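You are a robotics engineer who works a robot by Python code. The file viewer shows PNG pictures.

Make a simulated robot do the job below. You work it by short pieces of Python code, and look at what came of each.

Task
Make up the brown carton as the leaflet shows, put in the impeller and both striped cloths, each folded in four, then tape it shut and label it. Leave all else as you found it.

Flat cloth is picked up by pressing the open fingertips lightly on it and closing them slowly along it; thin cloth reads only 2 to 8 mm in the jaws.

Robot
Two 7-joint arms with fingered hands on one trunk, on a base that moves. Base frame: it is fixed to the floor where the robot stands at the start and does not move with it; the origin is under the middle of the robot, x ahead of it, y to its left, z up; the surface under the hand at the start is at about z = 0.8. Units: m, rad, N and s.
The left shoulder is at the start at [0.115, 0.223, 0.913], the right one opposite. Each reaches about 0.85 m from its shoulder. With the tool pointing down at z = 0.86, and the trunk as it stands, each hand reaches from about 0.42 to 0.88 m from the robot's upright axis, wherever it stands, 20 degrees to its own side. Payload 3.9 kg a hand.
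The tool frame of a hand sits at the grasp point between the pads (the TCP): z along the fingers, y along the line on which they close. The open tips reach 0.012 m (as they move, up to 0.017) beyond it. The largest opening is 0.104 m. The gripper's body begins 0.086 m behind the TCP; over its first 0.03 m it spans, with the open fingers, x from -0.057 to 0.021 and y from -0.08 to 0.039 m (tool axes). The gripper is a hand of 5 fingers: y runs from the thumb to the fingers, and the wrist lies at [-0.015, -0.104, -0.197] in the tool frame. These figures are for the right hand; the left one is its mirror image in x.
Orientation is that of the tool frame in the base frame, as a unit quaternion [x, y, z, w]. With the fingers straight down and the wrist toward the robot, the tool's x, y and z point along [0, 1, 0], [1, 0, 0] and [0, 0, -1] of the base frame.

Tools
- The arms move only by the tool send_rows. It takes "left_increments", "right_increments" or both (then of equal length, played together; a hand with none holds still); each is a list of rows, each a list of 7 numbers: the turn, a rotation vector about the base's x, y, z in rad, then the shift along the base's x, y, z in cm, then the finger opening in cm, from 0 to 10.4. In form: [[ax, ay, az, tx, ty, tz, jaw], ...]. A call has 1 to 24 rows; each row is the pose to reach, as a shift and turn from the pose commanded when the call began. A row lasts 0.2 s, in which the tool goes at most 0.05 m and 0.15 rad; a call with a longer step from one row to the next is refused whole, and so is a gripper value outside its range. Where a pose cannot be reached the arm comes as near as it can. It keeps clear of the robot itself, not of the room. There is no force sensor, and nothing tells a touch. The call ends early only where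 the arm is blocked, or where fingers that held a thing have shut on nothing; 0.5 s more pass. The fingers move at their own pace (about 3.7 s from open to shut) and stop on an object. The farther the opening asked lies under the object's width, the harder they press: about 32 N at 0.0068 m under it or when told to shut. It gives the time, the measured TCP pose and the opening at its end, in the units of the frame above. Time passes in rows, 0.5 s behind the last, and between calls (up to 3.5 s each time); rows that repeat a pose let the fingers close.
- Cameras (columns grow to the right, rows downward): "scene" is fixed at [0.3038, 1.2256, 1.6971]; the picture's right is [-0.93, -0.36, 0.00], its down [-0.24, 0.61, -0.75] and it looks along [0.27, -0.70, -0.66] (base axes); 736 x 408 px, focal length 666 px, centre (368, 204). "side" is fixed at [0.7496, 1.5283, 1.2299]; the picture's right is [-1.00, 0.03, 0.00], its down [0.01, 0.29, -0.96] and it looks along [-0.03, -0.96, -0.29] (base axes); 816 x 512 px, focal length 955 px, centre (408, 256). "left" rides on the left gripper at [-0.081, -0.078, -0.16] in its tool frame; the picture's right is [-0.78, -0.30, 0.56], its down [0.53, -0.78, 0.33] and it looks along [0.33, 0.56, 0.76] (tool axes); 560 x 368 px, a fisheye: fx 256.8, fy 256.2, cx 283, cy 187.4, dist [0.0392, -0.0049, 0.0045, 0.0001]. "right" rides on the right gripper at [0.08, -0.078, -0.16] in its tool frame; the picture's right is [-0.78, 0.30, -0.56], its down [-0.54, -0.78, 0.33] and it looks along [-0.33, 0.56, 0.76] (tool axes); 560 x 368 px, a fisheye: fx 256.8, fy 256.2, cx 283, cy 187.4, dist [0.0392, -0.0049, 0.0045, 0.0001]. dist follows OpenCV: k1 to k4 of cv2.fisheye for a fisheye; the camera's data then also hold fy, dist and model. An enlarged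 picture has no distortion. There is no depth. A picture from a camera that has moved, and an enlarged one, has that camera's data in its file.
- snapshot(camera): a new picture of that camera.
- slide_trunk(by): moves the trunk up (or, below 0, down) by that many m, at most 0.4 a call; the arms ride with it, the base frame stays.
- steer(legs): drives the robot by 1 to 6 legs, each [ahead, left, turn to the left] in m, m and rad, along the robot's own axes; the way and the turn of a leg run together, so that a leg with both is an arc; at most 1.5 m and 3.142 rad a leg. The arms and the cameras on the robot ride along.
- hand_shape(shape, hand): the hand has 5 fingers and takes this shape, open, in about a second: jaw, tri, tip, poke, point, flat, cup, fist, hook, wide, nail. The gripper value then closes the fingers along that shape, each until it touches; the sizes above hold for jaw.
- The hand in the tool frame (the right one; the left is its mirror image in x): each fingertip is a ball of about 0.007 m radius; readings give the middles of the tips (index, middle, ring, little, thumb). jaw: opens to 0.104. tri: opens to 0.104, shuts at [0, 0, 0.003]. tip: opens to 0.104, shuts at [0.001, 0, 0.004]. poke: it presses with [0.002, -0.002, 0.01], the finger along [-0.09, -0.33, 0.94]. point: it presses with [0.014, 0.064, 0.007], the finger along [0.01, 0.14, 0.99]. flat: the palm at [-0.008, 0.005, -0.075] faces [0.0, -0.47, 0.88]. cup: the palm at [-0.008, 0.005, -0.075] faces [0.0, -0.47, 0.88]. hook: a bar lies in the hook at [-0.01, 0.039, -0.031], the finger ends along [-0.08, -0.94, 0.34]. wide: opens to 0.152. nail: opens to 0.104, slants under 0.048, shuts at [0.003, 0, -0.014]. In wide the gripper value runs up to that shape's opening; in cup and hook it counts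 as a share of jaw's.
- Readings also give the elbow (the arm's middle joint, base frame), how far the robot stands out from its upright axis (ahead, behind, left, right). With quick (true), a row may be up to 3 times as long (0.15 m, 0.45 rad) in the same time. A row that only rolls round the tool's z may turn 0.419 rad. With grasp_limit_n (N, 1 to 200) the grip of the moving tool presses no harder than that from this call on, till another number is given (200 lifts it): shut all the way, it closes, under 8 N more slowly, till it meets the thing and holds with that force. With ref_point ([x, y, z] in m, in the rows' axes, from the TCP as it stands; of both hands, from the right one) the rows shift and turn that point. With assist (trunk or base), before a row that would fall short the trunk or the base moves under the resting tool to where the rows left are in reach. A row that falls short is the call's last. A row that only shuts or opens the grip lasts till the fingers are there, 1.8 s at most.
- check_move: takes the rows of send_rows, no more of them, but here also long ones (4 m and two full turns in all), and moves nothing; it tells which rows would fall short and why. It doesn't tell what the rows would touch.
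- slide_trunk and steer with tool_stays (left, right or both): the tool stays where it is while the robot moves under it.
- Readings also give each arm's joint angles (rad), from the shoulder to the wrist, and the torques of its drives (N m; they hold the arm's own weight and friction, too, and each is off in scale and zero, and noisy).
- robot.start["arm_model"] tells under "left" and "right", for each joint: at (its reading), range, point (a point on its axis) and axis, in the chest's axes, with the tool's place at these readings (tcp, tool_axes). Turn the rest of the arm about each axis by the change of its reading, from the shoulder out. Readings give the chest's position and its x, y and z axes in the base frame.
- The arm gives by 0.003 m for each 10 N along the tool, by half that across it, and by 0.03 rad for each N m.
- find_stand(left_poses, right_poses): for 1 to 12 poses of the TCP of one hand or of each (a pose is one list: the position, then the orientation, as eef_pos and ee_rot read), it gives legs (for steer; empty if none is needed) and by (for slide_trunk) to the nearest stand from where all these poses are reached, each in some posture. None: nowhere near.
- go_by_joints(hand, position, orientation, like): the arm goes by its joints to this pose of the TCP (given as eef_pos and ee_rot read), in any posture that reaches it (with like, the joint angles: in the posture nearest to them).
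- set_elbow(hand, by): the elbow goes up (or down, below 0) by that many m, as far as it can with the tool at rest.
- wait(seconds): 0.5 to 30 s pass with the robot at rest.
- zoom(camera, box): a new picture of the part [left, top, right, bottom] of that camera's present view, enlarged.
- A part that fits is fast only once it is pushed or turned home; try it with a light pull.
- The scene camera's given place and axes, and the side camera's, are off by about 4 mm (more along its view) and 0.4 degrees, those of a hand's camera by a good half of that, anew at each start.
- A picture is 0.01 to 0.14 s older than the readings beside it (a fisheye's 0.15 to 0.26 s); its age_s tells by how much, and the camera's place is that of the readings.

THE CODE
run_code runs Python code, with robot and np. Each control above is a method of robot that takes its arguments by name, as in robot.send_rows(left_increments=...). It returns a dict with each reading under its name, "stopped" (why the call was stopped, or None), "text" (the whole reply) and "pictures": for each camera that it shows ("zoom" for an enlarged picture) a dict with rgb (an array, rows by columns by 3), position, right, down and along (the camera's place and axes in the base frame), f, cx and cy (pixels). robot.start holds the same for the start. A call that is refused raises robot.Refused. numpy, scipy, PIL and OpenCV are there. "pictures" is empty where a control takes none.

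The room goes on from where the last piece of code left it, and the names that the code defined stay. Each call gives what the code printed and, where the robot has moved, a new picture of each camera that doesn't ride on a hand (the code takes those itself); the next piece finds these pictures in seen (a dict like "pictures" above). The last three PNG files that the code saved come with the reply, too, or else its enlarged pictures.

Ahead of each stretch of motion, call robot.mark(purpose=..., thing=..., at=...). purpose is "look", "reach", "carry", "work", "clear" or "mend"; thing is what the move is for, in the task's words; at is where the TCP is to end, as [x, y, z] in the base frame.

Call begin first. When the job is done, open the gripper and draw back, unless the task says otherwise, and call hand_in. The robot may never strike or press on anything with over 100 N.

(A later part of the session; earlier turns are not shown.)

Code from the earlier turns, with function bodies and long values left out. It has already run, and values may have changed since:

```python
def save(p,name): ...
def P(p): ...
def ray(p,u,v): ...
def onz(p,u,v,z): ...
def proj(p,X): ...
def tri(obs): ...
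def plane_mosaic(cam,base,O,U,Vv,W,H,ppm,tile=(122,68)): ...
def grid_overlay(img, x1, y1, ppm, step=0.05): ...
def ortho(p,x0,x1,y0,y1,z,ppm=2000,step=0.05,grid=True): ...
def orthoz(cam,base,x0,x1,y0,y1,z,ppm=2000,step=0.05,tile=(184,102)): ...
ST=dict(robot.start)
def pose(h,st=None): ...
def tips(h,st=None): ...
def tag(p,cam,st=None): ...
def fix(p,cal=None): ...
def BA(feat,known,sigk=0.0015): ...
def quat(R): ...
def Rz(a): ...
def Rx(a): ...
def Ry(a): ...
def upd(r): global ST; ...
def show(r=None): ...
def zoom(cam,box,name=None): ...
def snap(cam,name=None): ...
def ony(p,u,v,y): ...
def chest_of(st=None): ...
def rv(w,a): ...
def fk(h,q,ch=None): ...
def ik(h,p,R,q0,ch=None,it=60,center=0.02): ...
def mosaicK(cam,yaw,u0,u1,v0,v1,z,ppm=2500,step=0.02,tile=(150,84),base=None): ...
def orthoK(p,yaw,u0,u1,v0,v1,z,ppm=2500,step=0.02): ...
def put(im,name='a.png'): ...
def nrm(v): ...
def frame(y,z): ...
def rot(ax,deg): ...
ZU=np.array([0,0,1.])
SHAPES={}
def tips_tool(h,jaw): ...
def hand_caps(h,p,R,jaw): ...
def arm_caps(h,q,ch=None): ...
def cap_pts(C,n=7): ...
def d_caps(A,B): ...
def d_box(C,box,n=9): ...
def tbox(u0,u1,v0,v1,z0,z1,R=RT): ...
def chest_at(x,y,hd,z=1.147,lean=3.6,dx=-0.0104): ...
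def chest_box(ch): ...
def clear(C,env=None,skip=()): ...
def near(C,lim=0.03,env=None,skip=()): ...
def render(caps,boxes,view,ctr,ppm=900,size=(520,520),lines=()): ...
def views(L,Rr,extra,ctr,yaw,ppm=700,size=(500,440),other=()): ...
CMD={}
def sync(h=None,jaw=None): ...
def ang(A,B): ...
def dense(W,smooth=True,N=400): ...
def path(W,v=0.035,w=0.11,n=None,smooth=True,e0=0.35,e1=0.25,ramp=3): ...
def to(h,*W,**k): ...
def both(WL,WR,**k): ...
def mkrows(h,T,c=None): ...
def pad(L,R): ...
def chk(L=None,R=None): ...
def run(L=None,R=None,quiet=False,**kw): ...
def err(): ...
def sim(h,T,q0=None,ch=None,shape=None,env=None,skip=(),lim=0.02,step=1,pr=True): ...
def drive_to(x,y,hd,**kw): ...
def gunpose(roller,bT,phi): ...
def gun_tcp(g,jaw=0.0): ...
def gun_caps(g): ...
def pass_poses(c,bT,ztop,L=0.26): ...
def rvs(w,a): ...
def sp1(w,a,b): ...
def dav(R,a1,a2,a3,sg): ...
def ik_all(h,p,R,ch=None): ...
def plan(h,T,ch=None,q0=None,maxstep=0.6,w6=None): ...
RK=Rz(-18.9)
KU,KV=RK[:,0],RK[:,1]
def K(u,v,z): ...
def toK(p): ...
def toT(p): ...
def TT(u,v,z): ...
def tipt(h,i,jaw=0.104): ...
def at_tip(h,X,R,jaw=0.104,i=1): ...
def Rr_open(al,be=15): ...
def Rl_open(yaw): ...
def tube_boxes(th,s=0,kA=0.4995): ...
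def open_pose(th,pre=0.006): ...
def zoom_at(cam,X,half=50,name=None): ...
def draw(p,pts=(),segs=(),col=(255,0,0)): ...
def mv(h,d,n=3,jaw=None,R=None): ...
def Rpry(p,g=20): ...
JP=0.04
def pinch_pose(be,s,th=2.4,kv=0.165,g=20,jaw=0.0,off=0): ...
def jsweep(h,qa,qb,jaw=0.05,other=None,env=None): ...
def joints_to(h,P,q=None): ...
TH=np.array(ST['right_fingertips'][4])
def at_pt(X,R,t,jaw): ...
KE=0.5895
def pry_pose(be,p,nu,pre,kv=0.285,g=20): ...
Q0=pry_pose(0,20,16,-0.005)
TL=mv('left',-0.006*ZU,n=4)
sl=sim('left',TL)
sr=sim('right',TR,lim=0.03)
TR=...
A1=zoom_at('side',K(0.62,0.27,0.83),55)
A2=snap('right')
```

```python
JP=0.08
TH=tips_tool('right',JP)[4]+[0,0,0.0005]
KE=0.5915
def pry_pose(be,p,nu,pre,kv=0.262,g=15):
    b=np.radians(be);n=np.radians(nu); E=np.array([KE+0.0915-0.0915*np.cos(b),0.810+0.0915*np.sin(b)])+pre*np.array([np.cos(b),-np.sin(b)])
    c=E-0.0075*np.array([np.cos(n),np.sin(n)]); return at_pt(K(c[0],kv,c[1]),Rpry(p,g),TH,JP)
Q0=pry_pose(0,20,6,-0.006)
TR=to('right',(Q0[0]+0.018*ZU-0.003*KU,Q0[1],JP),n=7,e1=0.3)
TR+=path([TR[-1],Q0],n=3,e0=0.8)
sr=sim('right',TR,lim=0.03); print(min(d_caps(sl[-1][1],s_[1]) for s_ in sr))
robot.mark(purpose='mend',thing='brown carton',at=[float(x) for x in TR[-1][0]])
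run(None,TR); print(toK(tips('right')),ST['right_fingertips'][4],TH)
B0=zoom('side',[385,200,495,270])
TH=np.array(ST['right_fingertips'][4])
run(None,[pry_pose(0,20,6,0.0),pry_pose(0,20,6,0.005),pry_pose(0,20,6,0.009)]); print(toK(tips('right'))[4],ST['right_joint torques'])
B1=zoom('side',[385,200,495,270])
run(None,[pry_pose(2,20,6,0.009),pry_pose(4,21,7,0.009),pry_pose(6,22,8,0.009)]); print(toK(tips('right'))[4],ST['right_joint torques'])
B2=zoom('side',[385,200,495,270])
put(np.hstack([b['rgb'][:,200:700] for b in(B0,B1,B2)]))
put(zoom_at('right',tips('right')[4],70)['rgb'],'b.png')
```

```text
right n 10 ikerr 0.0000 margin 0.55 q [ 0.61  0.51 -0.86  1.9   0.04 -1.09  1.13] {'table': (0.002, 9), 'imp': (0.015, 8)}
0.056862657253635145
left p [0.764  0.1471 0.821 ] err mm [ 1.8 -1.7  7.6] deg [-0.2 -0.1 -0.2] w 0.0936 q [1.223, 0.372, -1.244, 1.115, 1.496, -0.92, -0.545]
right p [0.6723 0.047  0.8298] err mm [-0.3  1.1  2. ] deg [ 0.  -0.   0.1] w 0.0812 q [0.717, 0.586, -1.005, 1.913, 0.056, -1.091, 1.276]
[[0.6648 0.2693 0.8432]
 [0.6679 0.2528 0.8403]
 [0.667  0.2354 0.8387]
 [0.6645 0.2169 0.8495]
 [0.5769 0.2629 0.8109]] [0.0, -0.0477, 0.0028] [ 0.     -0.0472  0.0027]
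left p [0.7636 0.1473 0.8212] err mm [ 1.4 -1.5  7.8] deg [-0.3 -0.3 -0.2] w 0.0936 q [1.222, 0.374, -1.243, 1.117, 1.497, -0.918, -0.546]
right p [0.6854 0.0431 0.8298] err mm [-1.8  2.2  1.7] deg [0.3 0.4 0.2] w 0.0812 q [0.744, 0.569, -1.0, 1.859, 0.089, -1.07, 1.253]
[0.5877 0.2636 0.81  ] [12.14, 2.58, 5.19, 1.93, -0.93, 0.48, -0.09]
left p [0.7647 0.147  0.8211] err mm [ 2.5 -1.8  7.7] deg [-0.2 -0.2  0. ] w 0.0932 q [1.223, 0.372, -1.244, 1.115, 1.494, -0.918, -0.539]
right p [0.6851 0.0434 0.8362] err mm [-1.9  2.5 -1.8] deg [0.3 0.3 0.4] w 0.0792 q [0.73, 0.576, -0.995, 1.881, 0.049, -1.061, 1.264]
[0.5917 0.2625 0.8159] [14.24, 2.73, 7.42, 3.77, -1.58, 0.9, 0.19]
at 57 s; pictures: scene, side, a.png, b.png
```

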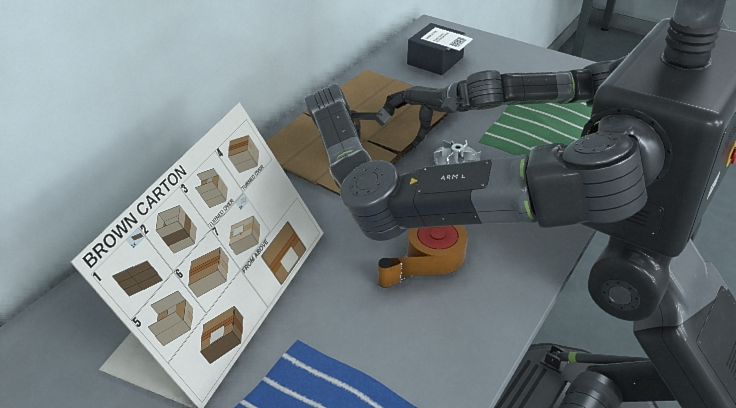

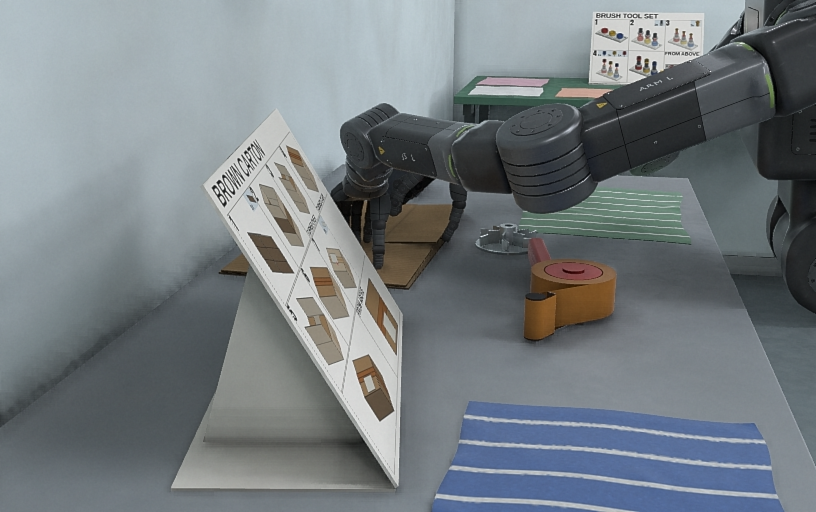

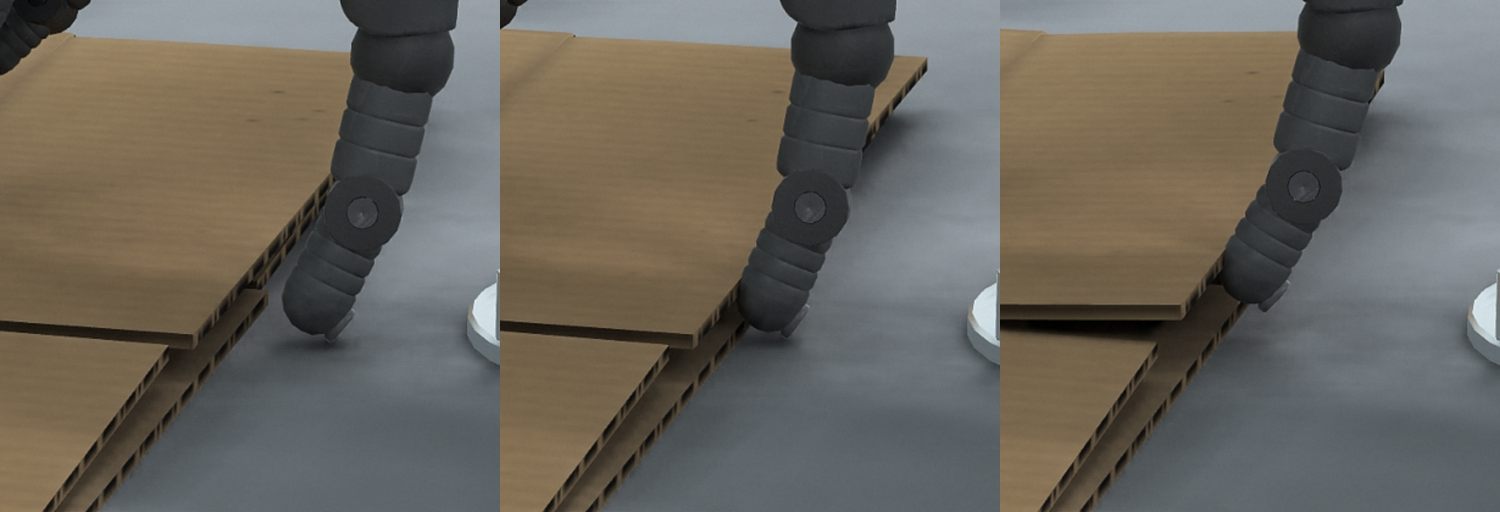

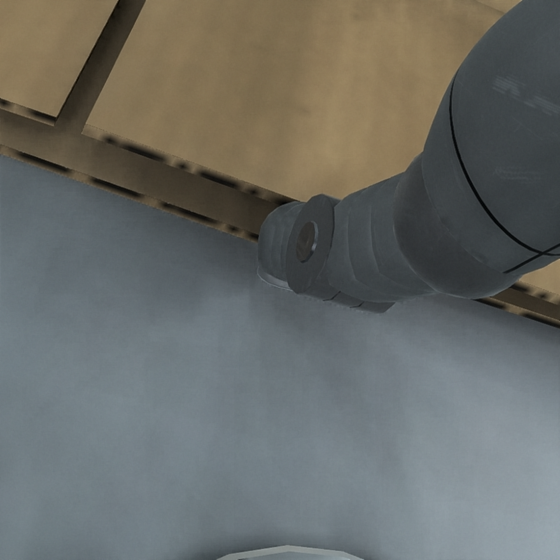

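```python
TR=[pry_pose(7,27,13,0.010),pry_pose(8,33,19,0.011),pry_pose(9.5,39,25,0.012),pry_pose(11,45,31,0.012),pry_pose(12,48,34,0.012)]
sr=sim('right',TR,lim=0.03); print(min(d_caps(sl[-1][1],s_[1]) for s_ in sr))
robot.mark(purpose='work',thing='brown carton',at=[float(x) for x in TR[-1][0]])
run(None,TR); print(toK(tips('right'))[4],ST['right_joint torques'])
B3=zoom('side',[385,200,495,270],'a.png')
put(snap('right')['rgb'],'b.png')
```

```text
right n 5 ikerr 0.0000 margin 0.60 q [ 0.39  0.48 -0.81  1.9  -0.7  -0.77  1.41] {'table': (0.0, 4), 'imp': (0.018, 4)}
0.05293595574363505
left p [0.7645 0.1471 0.8213] err mm [ 2.3 -1.7  7.9] deg [-0.3 -0.3  0. ] w 0.0928 q [1.223, 0.374, -1.244, 1.119, 1.494, -0.916, -0.541]
right p [0.6775 0.0449 0.8573] err mm [-2.2  1.4 -2.3] deg [0.2 0.3 0.3] w 0.0796 q [0.494, 0.565, -0.965, 1.913, -0.703, -0.855, 1.543]
[0.5957 0.263  0.8192] [12.3, 1.85, 6.68, 5.28, -1.56, 0.25, 0.2]
at 60 s; pictures: scene, side, a.png, b.png
```

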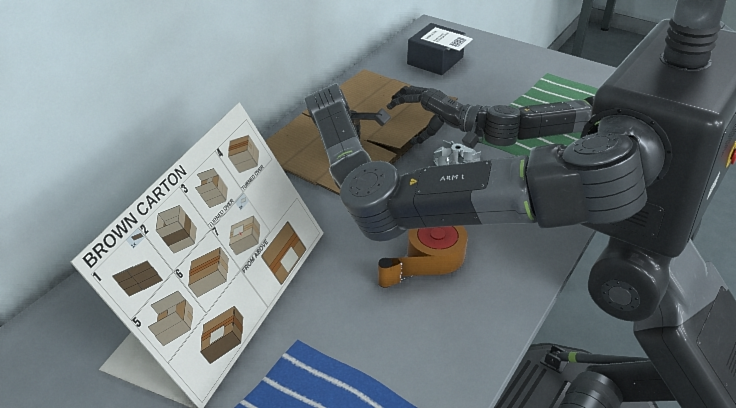

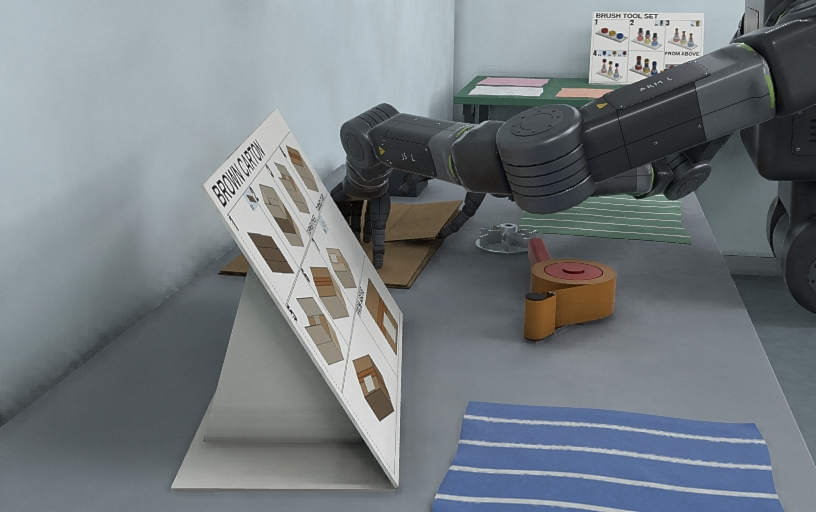

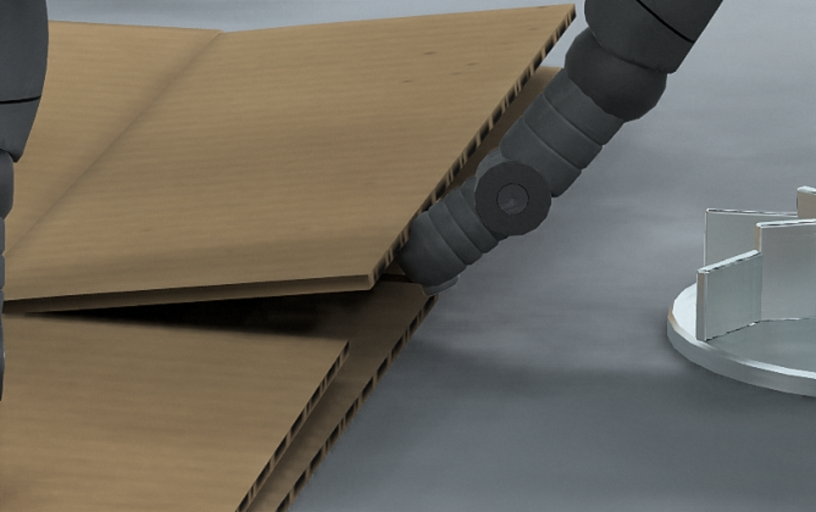

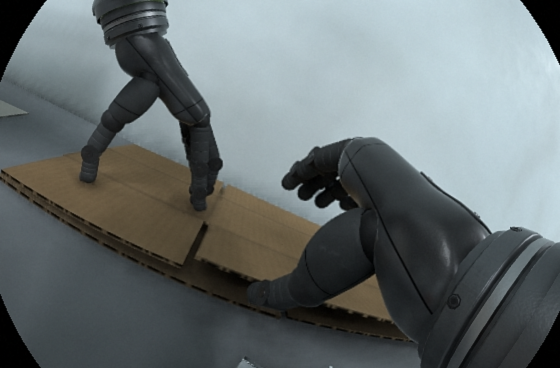

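```python
KH=0.6875
def under(be,s,p,kv=0.262,g=15):
    b=np.radians(be); c=np.array([KH-s*np.cos(b)-0.008*np.sin(b),0.810+s*np.sin(b)-0.008*np.cos(b)])
    return at_pt(K(c[0],kv,c[1]),Rpry(p,g),TH,JP)
TR=[pry_pose(15,50,38,0.012),pry_pose(19,53,44,0.012),pry_pose(23,56,52,0.013),under(27,0.080,58),under(31,0.073,58),under(34,0.067,57),under(36,0.063,56)]
print([toK(t[0]+t[1]@TH)[[0,2]].round(3) for t in TR])
sr=sim('right',TR,lim=0.03); print(min(d_caps(sl[-1][1],s_[1]) for s_ in sr))
run(None,TR); print(toK(tips('right'))[4],ST['right_joint torques'])
B3=zoom('side',[375,170,515,270],'a.png')
put(snap('right')['rgb'],'b.png')
```

```text
[array([0.6  , 0.826]), array([0.602, 0.831]), array([0.606, 0.835]), array([0.613, 0.839]), array([0.621, 0.841]), array([0.627, 0.841]), array([0.632, 0.841])]
right n 7 ikerr 0.0000 margin 0.61 q [ 0.37  0.4  -0.72  1.81 -0.9  -0.63  1.48] {'table': (-0.01, 4), 'imp': (-0.002, 4)}
0.06827395653129242
left p [0.7655 0.1474 0.8212] err mm [ 3.3 -1.4  7.8] deg [-0.3 -0.4  0.2] w 0.0928 q [1.222, 0.375, -1.244, 1.117, 1.494, -0.915, -0.543]
right p [0.7032 0.035  0.8786] err mm [-2.3  0.4 -3. ] deg [-0.1  0.2  0.2] w 0.0804 q [0.51, 0.531, -0.939, 1.817, -0.911, -0.773, 1.663]
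[0.6301 0.261  0.8369] [14.58, 1.43, 6.32, 6.38, -1.44, 0.3, 0.29]
at 66 s; pictures: scene, side, a.png, b.png
```

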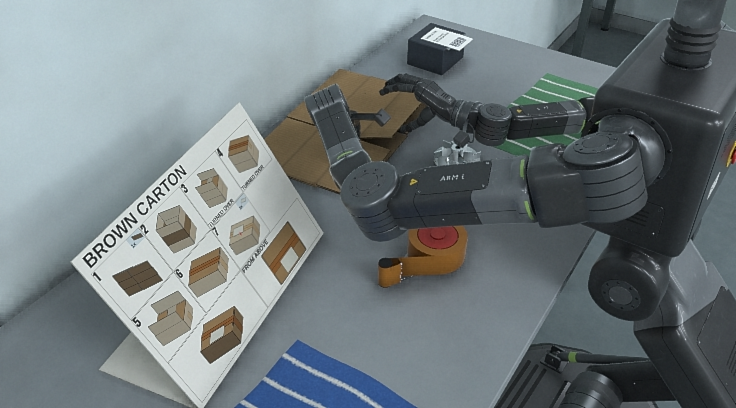

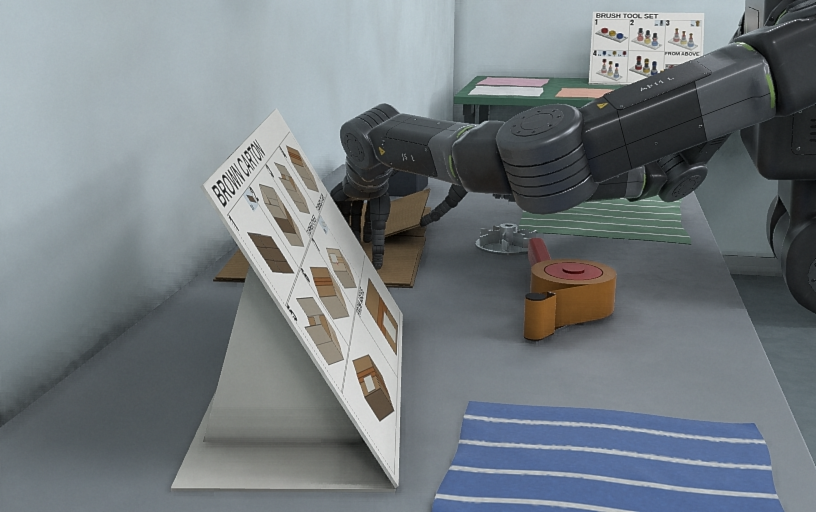

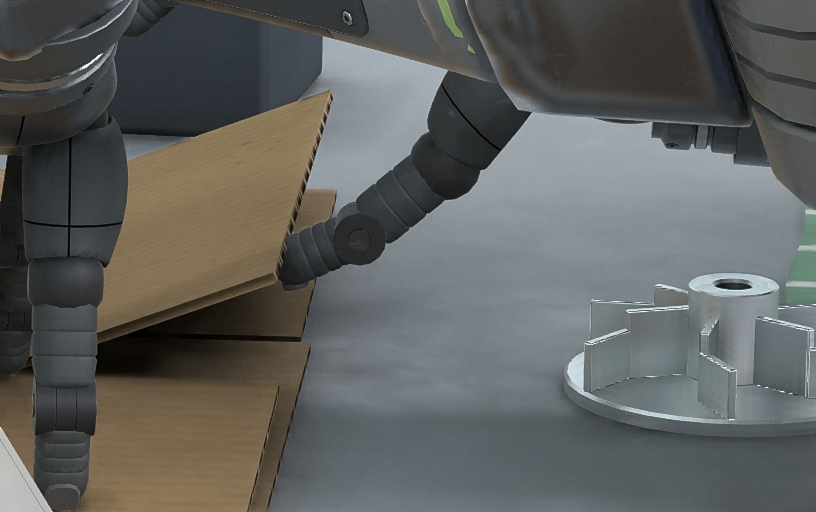

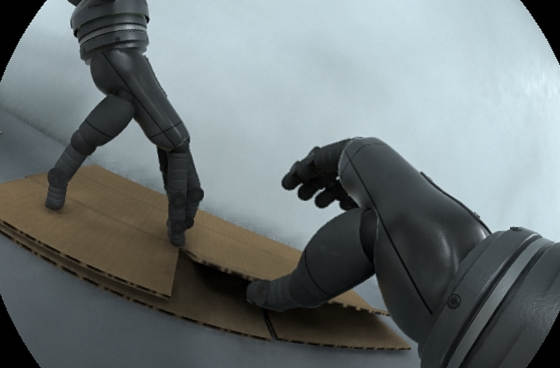

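```python
def now_caps(h,shape=None):
    p,R=pose(h); return hand_caps(h,p,R,shape or ST[h+'_width'])+arm_caps(h,ST[h+'_joint angles'])
print(near(now_caps('right'),0.05))
Rr=zoom('right',[60,170,430,368],'a.png'); Sc=zoom('scene',[320,60,480,190],'b.png')
for n,(u,v) in dict(botlong_R=(310,342),botshort_R=(336,190)).items(): print(n,toK(onz(B3,u,v,0.803 if 'long' in n else 0.808)))
print(toK(onz(B3,279,386,0.8135)))
Lz=snap('left','c.png')
```

```text
{'table': 0.018, 'imp': 0.0}
botlong_R [0.6365 0.2318 0.803 ]
botshort_R [0.6787 0.0538 0.808 ]
[0.6213 0.3178 0.8135]
at 69 s; pictures: a.png, b.png, c.png
```

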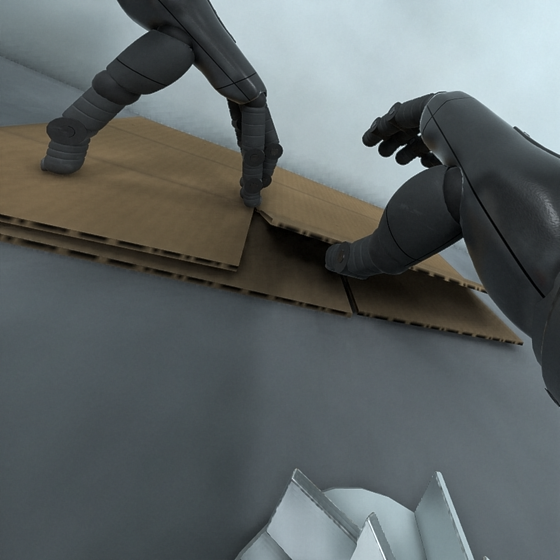

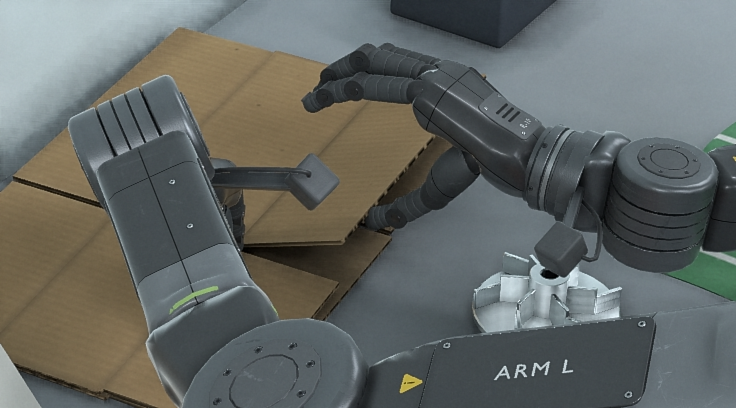

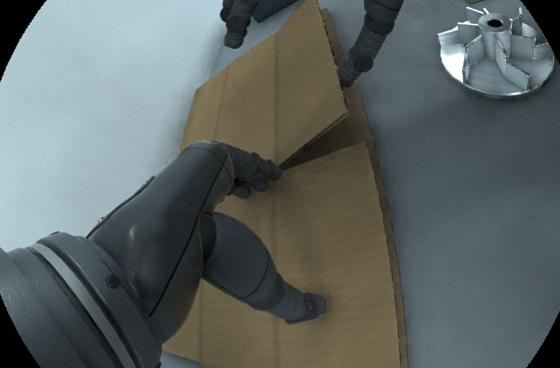

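```python
Lz=zoom('left',[190,0,440,250],'a.png')
print('farR',toK(onz(Sc,181,28,0.812)),toT(onz(Sc,181,28,0.812)))
print('flapL',toK(tri([(B3,275,273),(Sc,342,241)])[0]),'flapR',toK(tri([(B3,329,90),(Rr,486,289)])[0]))
print('short corner',toK(tri([(B3,279,386),(Sc,339,282),(Rr,238,266)])[0]),'botlong',toK(tri([(B3,310,342),(Sc,391,236),(Rr,352,314)])[0]),'botshortR',toK(tri([(B3,336,190),(Rr,523,343)])[0]))
print(toK(tips('left')),toK(tips('right')))
```

```text
farR [0.9497 0.1155 0.812 ] [0.9567 0.0056 0.812 ]
flapL [0.6252 0.3077 0.8457] flapR [0.6584 0.132  0.8547]
short corner [0.6224 0.3135 0.8128] botlong [0.6361 0.2334 0.8033] botshortR [0.6774 0.0581 0.8088]
[[0.7012 0.3331 0.8216]
 [0.7165 0.3409 0.8205]
 [0.7309 0.3495 0.825 ]
 [0.741  0.3609 0.8438]
 [0.6475 0.4348 0.8166]] [[0.6817 0.2681 0.9152]
 [0.6859 0.2516 0.9147]
 [0.6862 0.2342 0.9129]
 [0.6779 0.2157 0.9202]
 [0.6301 0.261  0.8369]]
at 71 s; pictures: a.png
```

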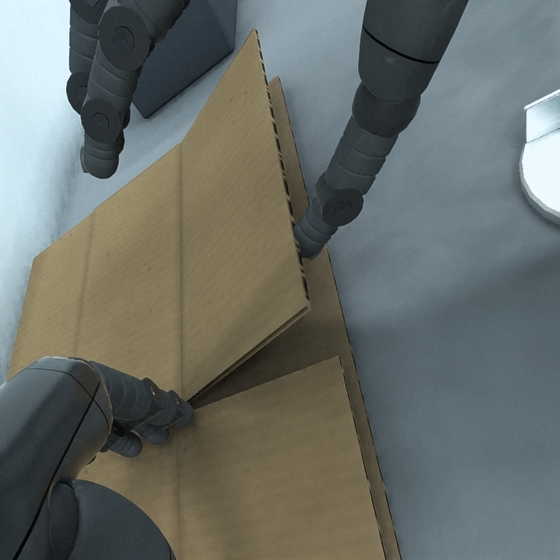

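```python
def setK(yaw):
    global RK,KU,KV,KYAW
    KYAW=yaw; RK=Rz(yaw); KU,KV=RK[:,0],RK[:,1]
setK(-6.6); KH=0.7615
print(toK(tips('right'))[4],toK(CMD['right'][0]+CMD['right'][1]@TH))
def edge(be,p,nu,pre,kv=0.121,g=10):
    b=np.radians(be);n=np.radians(nu); E=np.array([KH-0.0912*np.cos(b),0.810+0.0912*np.sin(b)])+pre*np.array([np.cos(b),-np.sin(b)])
    c=E-0.0075*np.array([np.cos(n),np.sin(n)]); return at_pt(K(c[0],kv,c[1]),Rpry(p,g),TH,JP)
TR=[edge(25,56,48,0.001,g=4),edge(30,56,48,0.001,g=5),edge(36,55,47,0.002,g=6),edge(42,54,46,0.002,g=7),edge(48,53,44,0.003,g=8),edge(54,52,40,0.004,g=9),edge(58,52,36,0.005,g=10)]
TR+=[under(56,0.083,51,0.121,10),under(52,0.076,50,0.121,10),under(47,0.069,49,0.121,10),under(43,0.063,48,0.121,10),under(41,0.060,48,0.121,10)]
print([toK(t[0]+t[1]@TH)[[0,2]].round(3) for t in TR], np.degrees(ang(TR[0][1],CMD['right'][1])))
sr=sim('right',TR,lim=0.03); print(min(d_caps(now_caps('left'),s_[1]) for s_ in sr))
```

```text
[0.6713 0.1208 0.8369] [0.6731 0.1214 0.8406]
[array([0.675, 0.843]), array([0.678, 0.85 ]), array([0.684, 0.857]), array([0.69 , 0.864]), array([0.697, 0.87 ]), array([0.704, 0.876]), array([0.71 , 0.879]), array([0.708, 0.874]), array([0.708, 0.865]), array([0.709, 0.855]), array([0.71 , 0.847]), array([0.711, 0.843])] 6.914279000773492
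right n 12 ikerr 0.0000 margin 0.70 q [ 0.6   0.46 -0.8   1.69 -0.41 -0.54  1.21] {'table': (0.021, 1), 'imp': (0.008, 0)}
0.052049294377386035
at 71 s; pictures: none, as the robot has not moved
```

```python
robot.mark(purpose='work',thing='brown carton',at=[float(x) for x in TR[-1][0]])
run(None,TR); print(toK(tips('right'))[4],ST['right_joint torques'])
B3=zoom('side',[345,160,505,270],'a.png'); Lz=zoom('left',[190,0,440,250],'b.png')
```

```text
left p [0.7649 0.1474 0.821 ] err mm [ 2.7 -1.4  7.6] deg [-0.2 -0.2  0. ] w 0.0924 q [1.225, 0.375, -1.244, 1.119, 1.492, -0.918, -0.539]
right p [0.7491 0.0364 0.8821] err mm [-0.7  1.8  1.5] deg [ 0.  -0.1  0.1] w 0.0808 q [0.737, 0.564, -1.019, 1.705, -0.503, -0.623, 1.475]
[0.7108 0.1223 0.8439] [14.25, 1.83, 7.51, 3.58, -1.01, 0.26, 0.17]
at 76 s; pictures: scene, side, a.png, b.png
```

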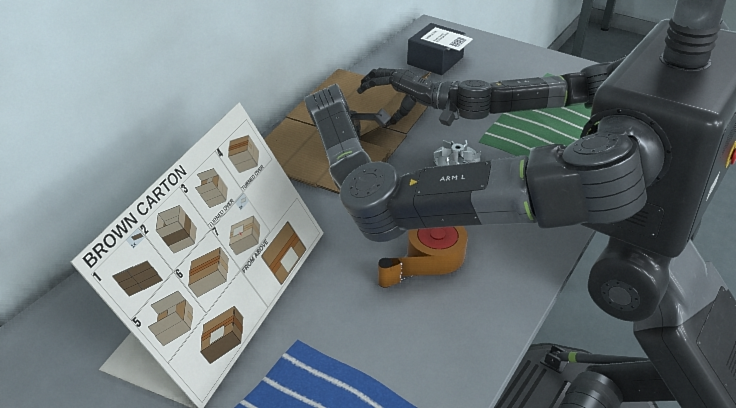

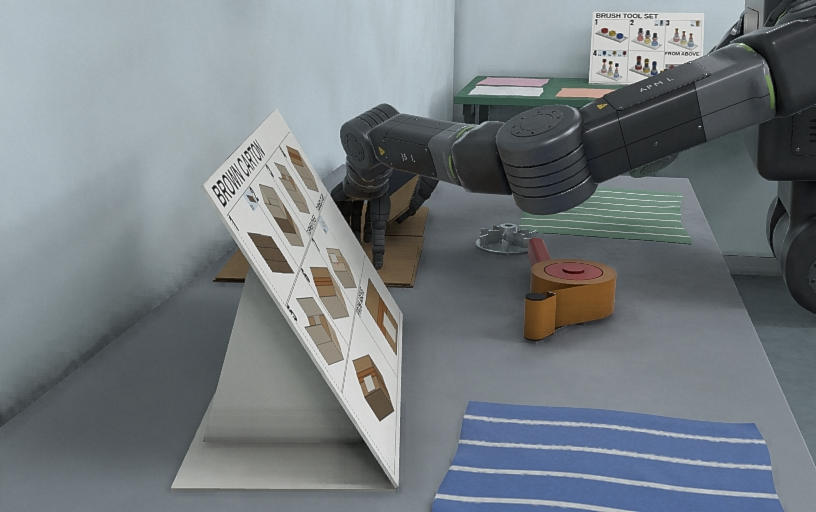

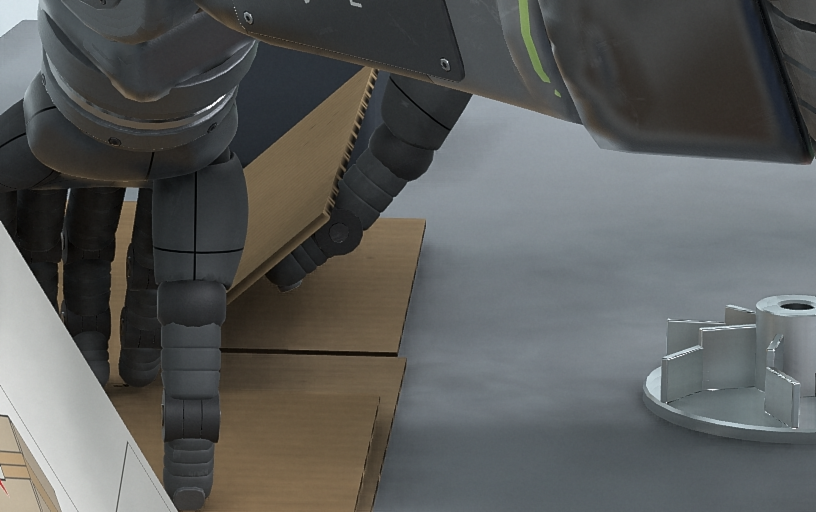

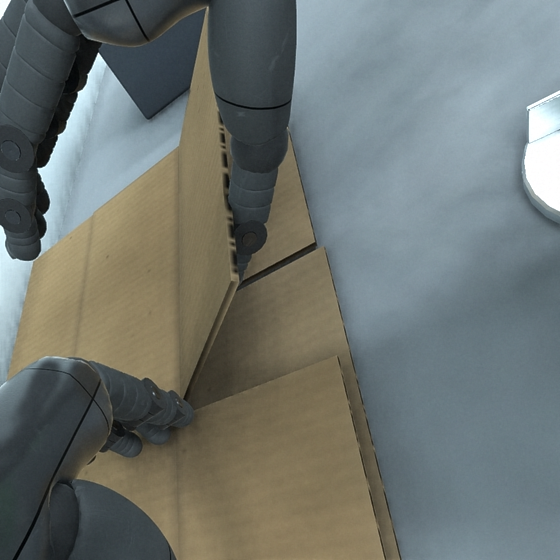

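```python
X=toK(tri([(B3,328,213),(Lz,233,277)])[0]); print(X,np.degrees(np.arctan2(X[2]-0.813,KH-X[0])))
def thumb_t(j): return np.array([0,-0.0075-0.496*j,0.003])
def under2(be,s,p,jaw,kv,g,gap=0.008):
    b=np.radians(be); c=np.array([KH-s*np.cos(b)-gap*np.sin(b),0.810+s*np.sin(b)-gap*np.cos(b)])
    return at_pt(K(c[0],kv,c[1]),Rpry(p,g),thumb_t(jaw),jaw)
TR=[]
for i,kv in enumerate([0.116,0.10,0.08,0.06,0.04,0.031,0.03]):
    TR.append(under2(40,0.060,48-0.5*i,0.08-0.005*(i+1),kv,10+1.5*i,0.011))
j=TR[-1][2]
for i in range(1,10):
    f=i/9; TR.append(under2(41+13*f,0.060,45-9*f,max(0,j-0.0055*i),0.03,19+f,0.010-0.003*f))
TR+=[TR[-1]]*2
sr=sim('right',TR,lim=0.03); print(min(d_caps(now_caps('left'),s_[1]) for s_ in sr))
assert min(min(near(s_[1],1).values()) for s_ in sr)>0.005
robot.mark(purpose='reach',thing='brown carton',at=[float(x) for x in TR[-1][0]])
run(None,TR); print(toK(tips('right')))
Lz=zoom('left',[190,0,440,250],'b.png')
```

```text
[0.6939 0.1616 0.8718] 41.033805895515755
right n 18 ikerr 0.0000 margin 0.82 q [ 0.77  0.8  -0.96  1.63  0.23 -0.3   1.1 ] {'imp': (0.028, 0)}
0.05154863020001753
left p [0.7646 0.1467 0.8213] err mm [ 2.4 -2.1  7.9] deg [-0.3 -0.3  0. ] w 0.0924 q [1.222, 0.377, -1.243, 1.121, 1.494, -0.915, -0.541]
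right p [ 0.7226 -0.0553  0.8614] err mm [-0.9 -0.8  0.3] deg [ 0.1 -0.4  0.3] w 0.0048 q [0.927, 0.869, -1.211, 1.635, -0.136, -0.283, 1.602]
[[ 0.7273  0.0356  0.864 ]
 [ 0.7323  0.0201  0.8618]
 [ 0.7367  0.002   0.8569]
 [ 0.7307 -0.0169  0.8615]
 [ 0.7176  0.0289  0.857 ]]
at 81 s; pictures: scene, side, b.png
```

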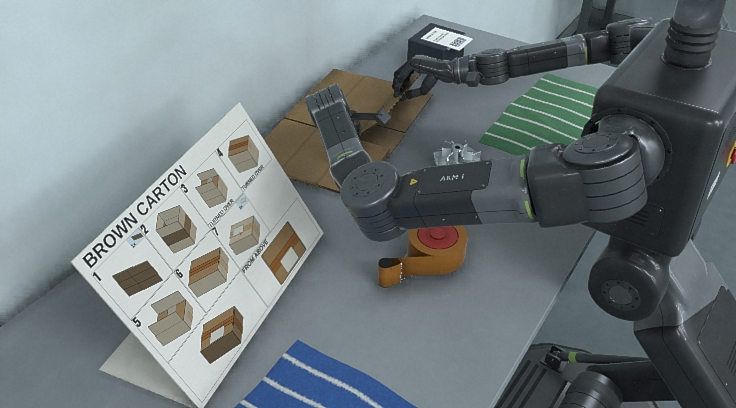

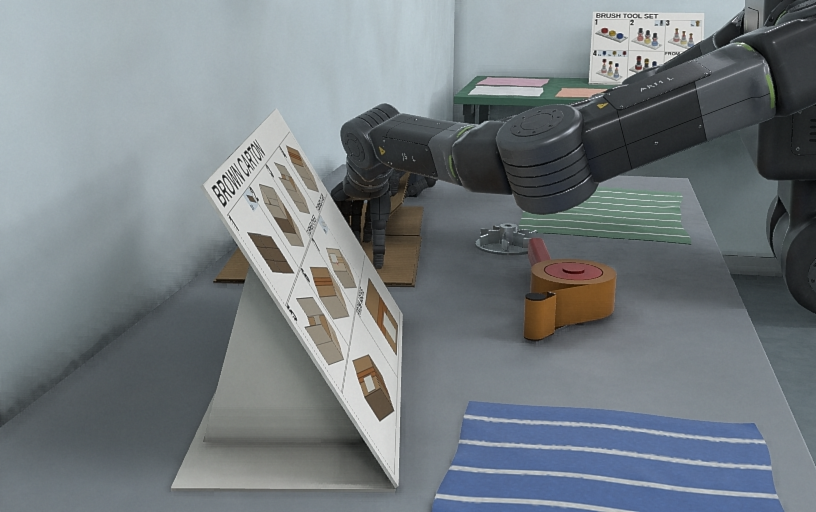

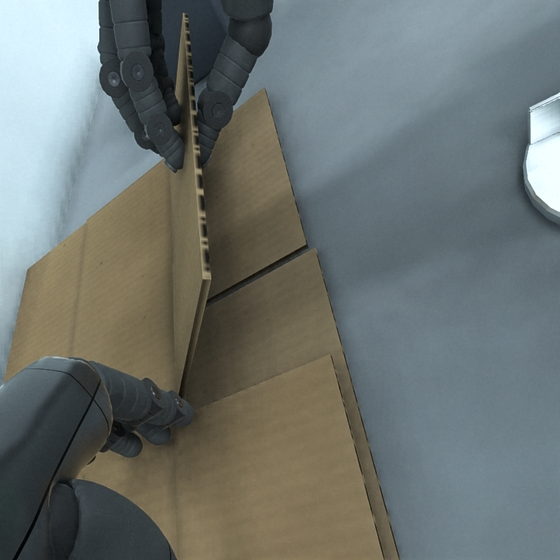

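```python
a=onz(Lz,316,249,0.803); b=onz(Lz,399,556,0.803); print(toK(a),toK(b),np.degrees(np.arctan2((b-a)[1],(b-a)[0]))-90, toK(onz(Lz,332,356,0.8133)),toK(onz(Lz,265,88,0.809)))
yaw_now=np.degrees(np.arctan2((b-a)[1],(b-a)[0]))-90
pR,RR,_=CMD['right']; dy=-12.3-yaw_now
# target: bottom long flap's near right corner
tgt=TT(0.635,0.135,0.803)
pR2=tgt+Rz(dy)@(pR-a); print(dy,toK(pR),toK(pR2),toT(a))
pL,RL_,_=CMD['left']
setK(-12.3)
RLf=Rz(-15)@frame(KU,-ZU)
UL=(K(0.50,0.235,0.875),RLf,0.104)
TL=to('left',(pL+0.045*ZU+0.01*KV,RL_,0.104),(K(0.58,0.30,0.885),Rz(-35)@frame(KU,-ZU),0.104),UL,n=13)
TR=[CMD['right']]*3+to('right',(pR2,Rz(dy)@RR,0.0),n=10)
sl=sim('left',TL,lim=0.03);sr=sim('right',TR,lim=0.03); print([round(d_caps(a_[1],b_[1]),3) for a_,b_ in zip(sl,sr)])
```

```text
[0.6757 0.088  0.803 ] [0.6697 0.2574 0.803 ] -4.582050879550309 [0.6764 0.1692 0.8133] [ 0.6862 -0.0931  0.809 ]
-7.717949120449692 [0.725  0.029  0.8611] [0.6862 0.0062 0.8611] [0.6636 0.1547 0.803 ]
left n 13 ikerr 0.0000 margin 0.44 q [ 1.47  0.27 -1.67  2.06  0.72 -1.55  1.63] {'table': (0.012, 0), 'gunhandle': (0.023, 10)}
right n 13 ikerr 0.0000 margin 0.70 q [ 0.54  0.83 -0.75  1.81  0.04 -0.47  1.21] {}
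[np.float64(0.13), np.float64(0.135), np.float64(0.14), np.float64(0.144), np.float64(0.148), np.float64(0.153), np.float64(0.162), np.float64(0.16), np.float64(0.146), np.float64(0.125), np.float64(0.107), np.float64(0.094), np.float64(0.089)]
at 81 s; pictures: none, as the robot has not moved
```

```python
robot.mark(purpose='carry',thing='brown carton',at=[float(x) for x in pR2])
run(TL,TR)
robot.mark(purpose='reach',thing='brown carton',at=[float(x) for x in K(0.58,0.2,0.80)])
def shape(h,s):
    r=upd(robot.hand_shape(shape=s,hand=h)); CMD[h]=(CMD[h][0],CMD[h][1],0.152 if s=='wide' else 0.104); print(r['stopped'],r[h+'_fingertips'],r[h+'_width'])
    SHAPES[s]=np.array(r[h+'_fingertips'])*([-1,1,1] if h=='left' else [1,1,1])
shape('left','flat'); err()
Lz=zoom('left',[180,0,500,260],'a.png'); Rr=zoom('right',[40,100,360,368],'b.png')
```

```text
left p [0.5386 0.1231 0.8746] err mm [ 0.   0.  -0.4] deg [ 0.3  0.  -0.1] w 0.1004 q [1.203, 0.255, -1.421, 2.068, 0.562, -1.728, 1.405]
right p [ 0.6829 -0.0727  0.8608] err mm [ 0.5  0.  -0.3] deg [-0.3 -0.5  0.4] w 0.0048 q [0.796, 0.96, -1.127, 1.82, -0.251, -0.48, 1.698]
None [[-0.0108, 0.093, -0.0209], [0.0107, 0.1027, -0.0162], [0.0319, 0.0935, -0.0209], [0.0535, 0.0713, -0.0303], [-0.0463, 0.0532, -0.0448]] 0.096
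left p [0.5386 0.1226 0.875 ] err mm [ 0.  -0.5  0. ] deg [ 0.1  0.1 -0.2] w 0.096 q [1.204, 0.255, -1.421, 2.066, 0.562, -1.726, 1.403]
right p [ 0.6828 -0.0727  0.8608] err mm [ 0.4  0.  -0.3] deg [-0.1 -0.4  0.3] w 0.0048 q [0.794, 0.96, -1.126, 1.82, -0.251, -0.482, 1.698]
at 86 s; pictures: scene, side, a.png, b.png
```

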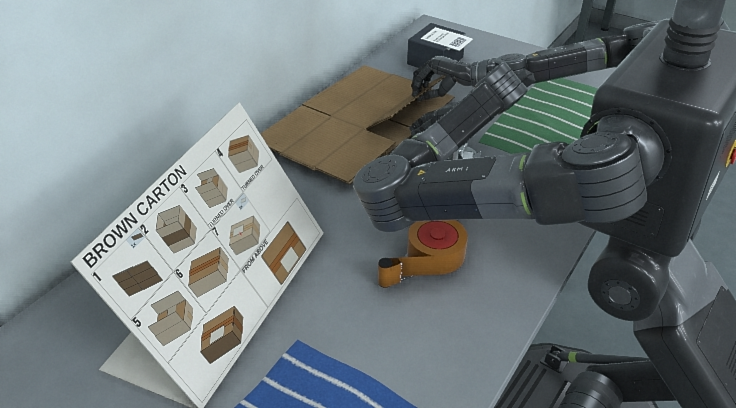

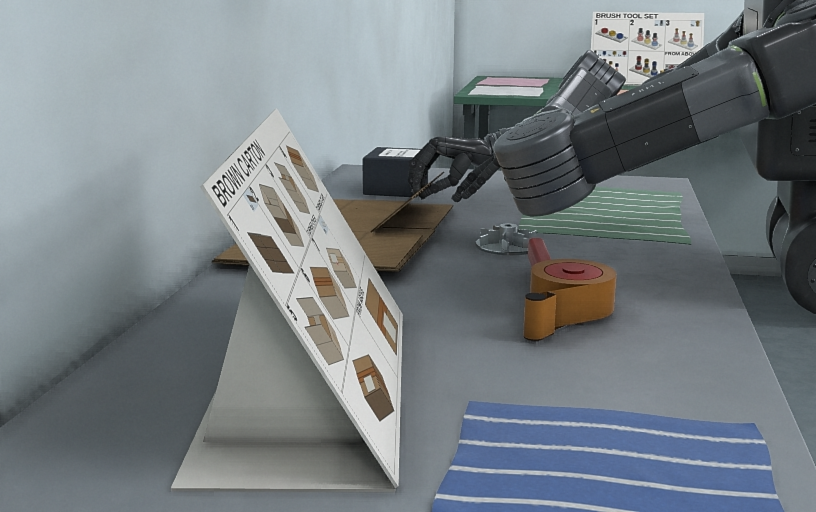

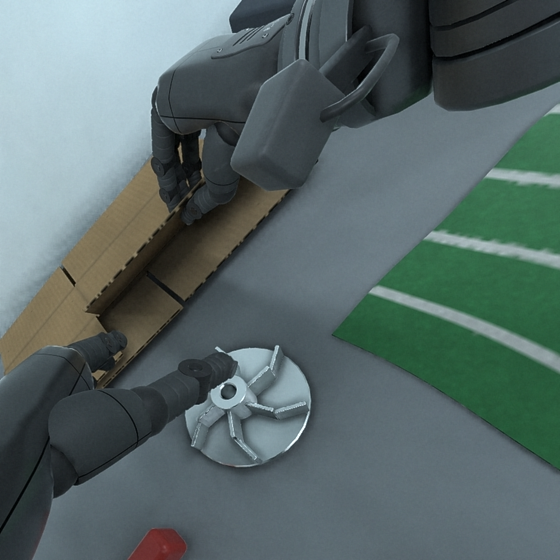

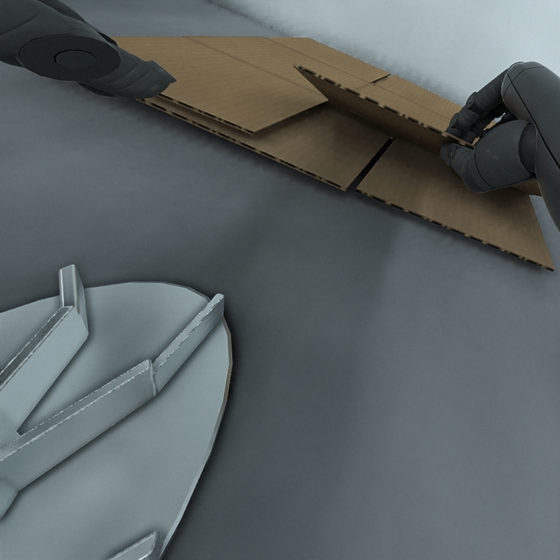

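```python
Sd=zoom('side',[340,160,480,280],'a.png')
for n,o in dict(flapL=[(Lz,87,309),(Rr,294,66)],botlong=[(Lz,183,306),(Rr,347,188)],botshortL=[(Lz,186,301),(Rr,357,188)],slotin=[(Lz,147,271),(Rr,391,139)],farslot=[(Lz,77,286),(Rr,372,83)]).items():
    X,e=tri(o); print(n,toK(X),e)
print(toK(onz(Rr,251,132,0.815)),toK(onz(Rr,329,102,0.815)),toK(onz(Rr,555,269,0.81)),toK(tips('right')))
```

```text
flapL [0.6611 0.2045 0.8834] [0.0009, 0.0009]
botlong [0.6387 0.1387 0.8166] [0.0003, 0.0003]
botshortL [0.6426 0.1327 0.8151] [0.0007, 0.0007]
slotin [0.7152 0.132  0.8213] [0.0024, 0.0024]
farslot [0.8262 0.2047 0.8235] [0.0005, 0.0005]
[0.6592 0.2293 0.815 ] [0.7443 0.2189 0.815 ] [ 0.6401 -0.041   0.81  ] [[0.6862 0.0793 0.863 ]
 [0.6905 0.0661 0.8613]
 [0.6937 0.048  0.8554]
 [0.687  0.0301 0.8622]
 [0.6763 0.0756 0.8555]]
at 86 s; pictures: a.png
```

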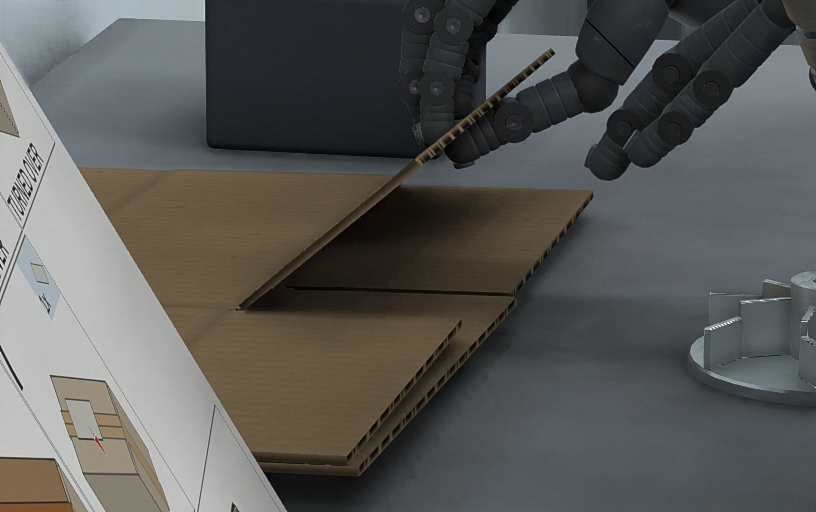

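```python
TM=SHAPES['flat'][1]*[-1,1,1]
RLp=Rz(-8)@frame(KU,-ZU)
def Lpin(u,v,z,R=None): return at_pt(K(u,v,z),RLp if R is None else R,TM,0.104)
TL=to('left',Lpin(0.645,0.165,0.848),Lpin(0.678,0.158,0.832),Lpin(0.684,0.157,0.820),n=8,e1=0.5)+[Lpin(0.684,0.157,0.813),Lpin(0.684,0.157,0.808),Lpin(0.684,0.157,0.804)]
sl=sim('left',TL,lim=0.02,shape='flat'); print(min(d_caps(now_caps('right'),s_[1]) for s_ in sl))
robot.mark(purpose='reach',thing='brown carton',at=[float(x) for x in TL[-1][0]])
run(TL,None); print(toK(tips('left')))
Sd=zoom('side',[340,160,480,280],'a.png'); Rr=zoom('right',[100,100,360,300],'b.png')
```

```text
left n 11 ikerr 0.0001 margin 0.37 q [ 1.18  0.02 -1.54  1.48  0.48 -1.44  1.43] {'table': (-0.003, 10), 'imp': (0.012, 10)}
-0.02130628733465165
left p [0.6017 0.0326 0.7881] err mm [-0.  -0.7  0.3] deg [-0.1 -0.3 -0.2] w 0.096 q [1.138, 0.016, -1.503, 1.487, 0.435, -1.456, 1.4]
right p [ 0.6828 -0.0724  0.8606] err mm [ 0.4  0.3 -0.5] deg [-0.3 -0.5  0.4] w 0.0044 q [0.792, 0.956, -1.126, 1.817, -0.255, -0.482, 1.698]
[[0.6737 0.1344 0.8129]
 [0.6884 0.1544 0.8094]
 [0.6825 0.1784 0.8128]
 [0.6636 0.2037 0.8247]
 [0.6318 0.1127 0.8347]]
at 89 s; pictures: scene, side, a.png, b.png
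```

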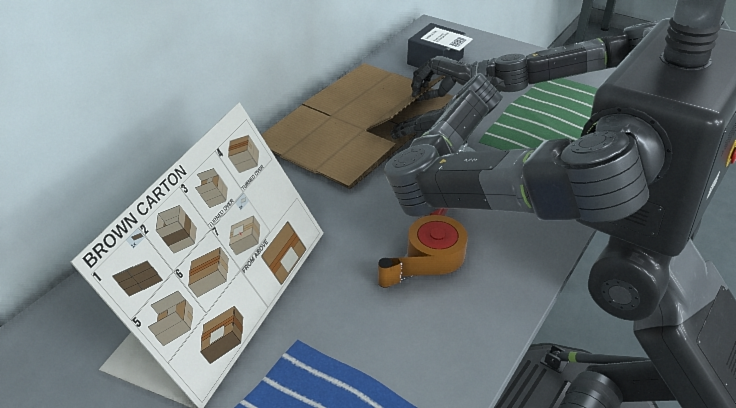

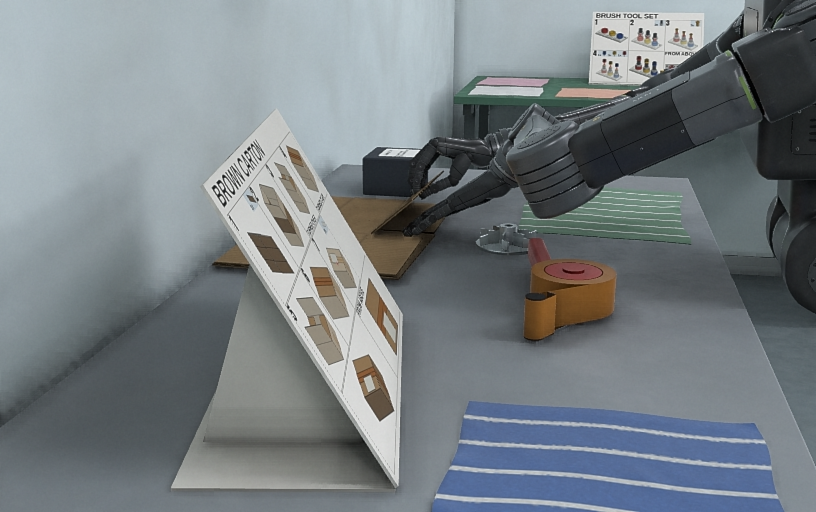

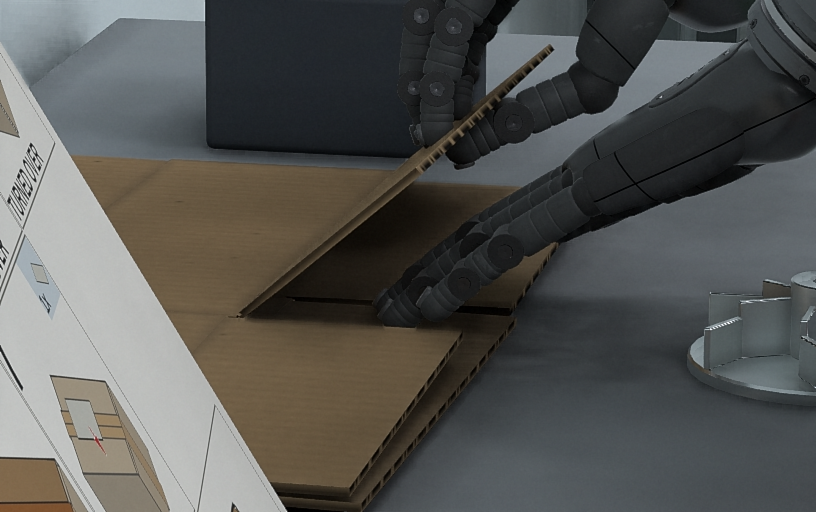

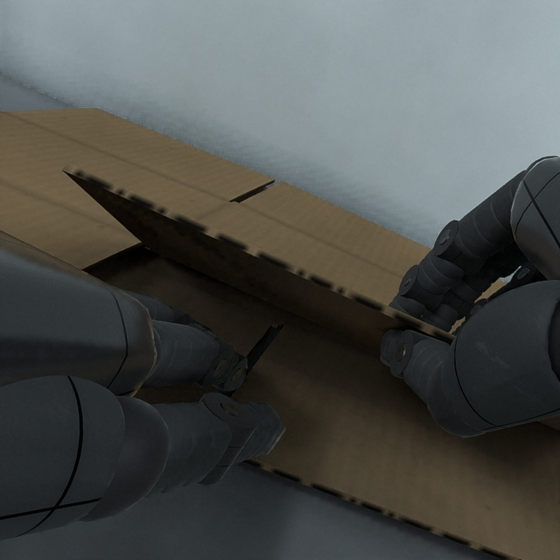

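```python
print(np.array(ST['left_fingertips']),SHAPES['flat']*[-1,1,1])
NAMES=['idx1','idx2','mid1','mid2','ring1','ring2','lit1','lit2','th1','th2','palm1','palm2','palm3','flange','cam','wrist','fore','elbow','upper']
def pairs(A,B,lim=0.03):
    o=[(round(float(d_caps([a],[b])),3),NAMES[i],NAMES[j]) for i,a in enumerate(A) for j,b in enumerate(B)]
    return sorted([x for x in o if x[0]<lim])[:5]
SHAPES['flat']=np.array(ST['left_fingertips'])*[-1,1,1]
print(pairs(now_caps('left','flat'),now_caps('right')))
put(views(now_caps('left','flat'),now_caps('right'),[],K(0.55,0.15,0.92),-12.3,1000))
zoom('scene',[380,40,540,170],'b.png'); snap('left','c.png');
```

```text
[[-0.0121  0.0956 -0.0243]
 [ 0.0098  0.1073 -0.0207]
 [ 0.0327  0.098  -0.0241]
 [ 0.0551  0.0758 -0.0361]
 [-0.0395  0.0574 -0.0463]] [[-0.0108  0.093  -0.0209]
 [ 0.0107  0.1027 -0.0162]
 [ 0.0319  0.0935 -0.0209]
 [ 0.0535  0.0713 -0.0303]
 [-0.0463  0.0532 -0.0448]]
[(-0.02, 'cam', 'cam'), (0.029, 'cam', 'wrist')]
at 89 s; pictures: a.png, b.png, c.png
```

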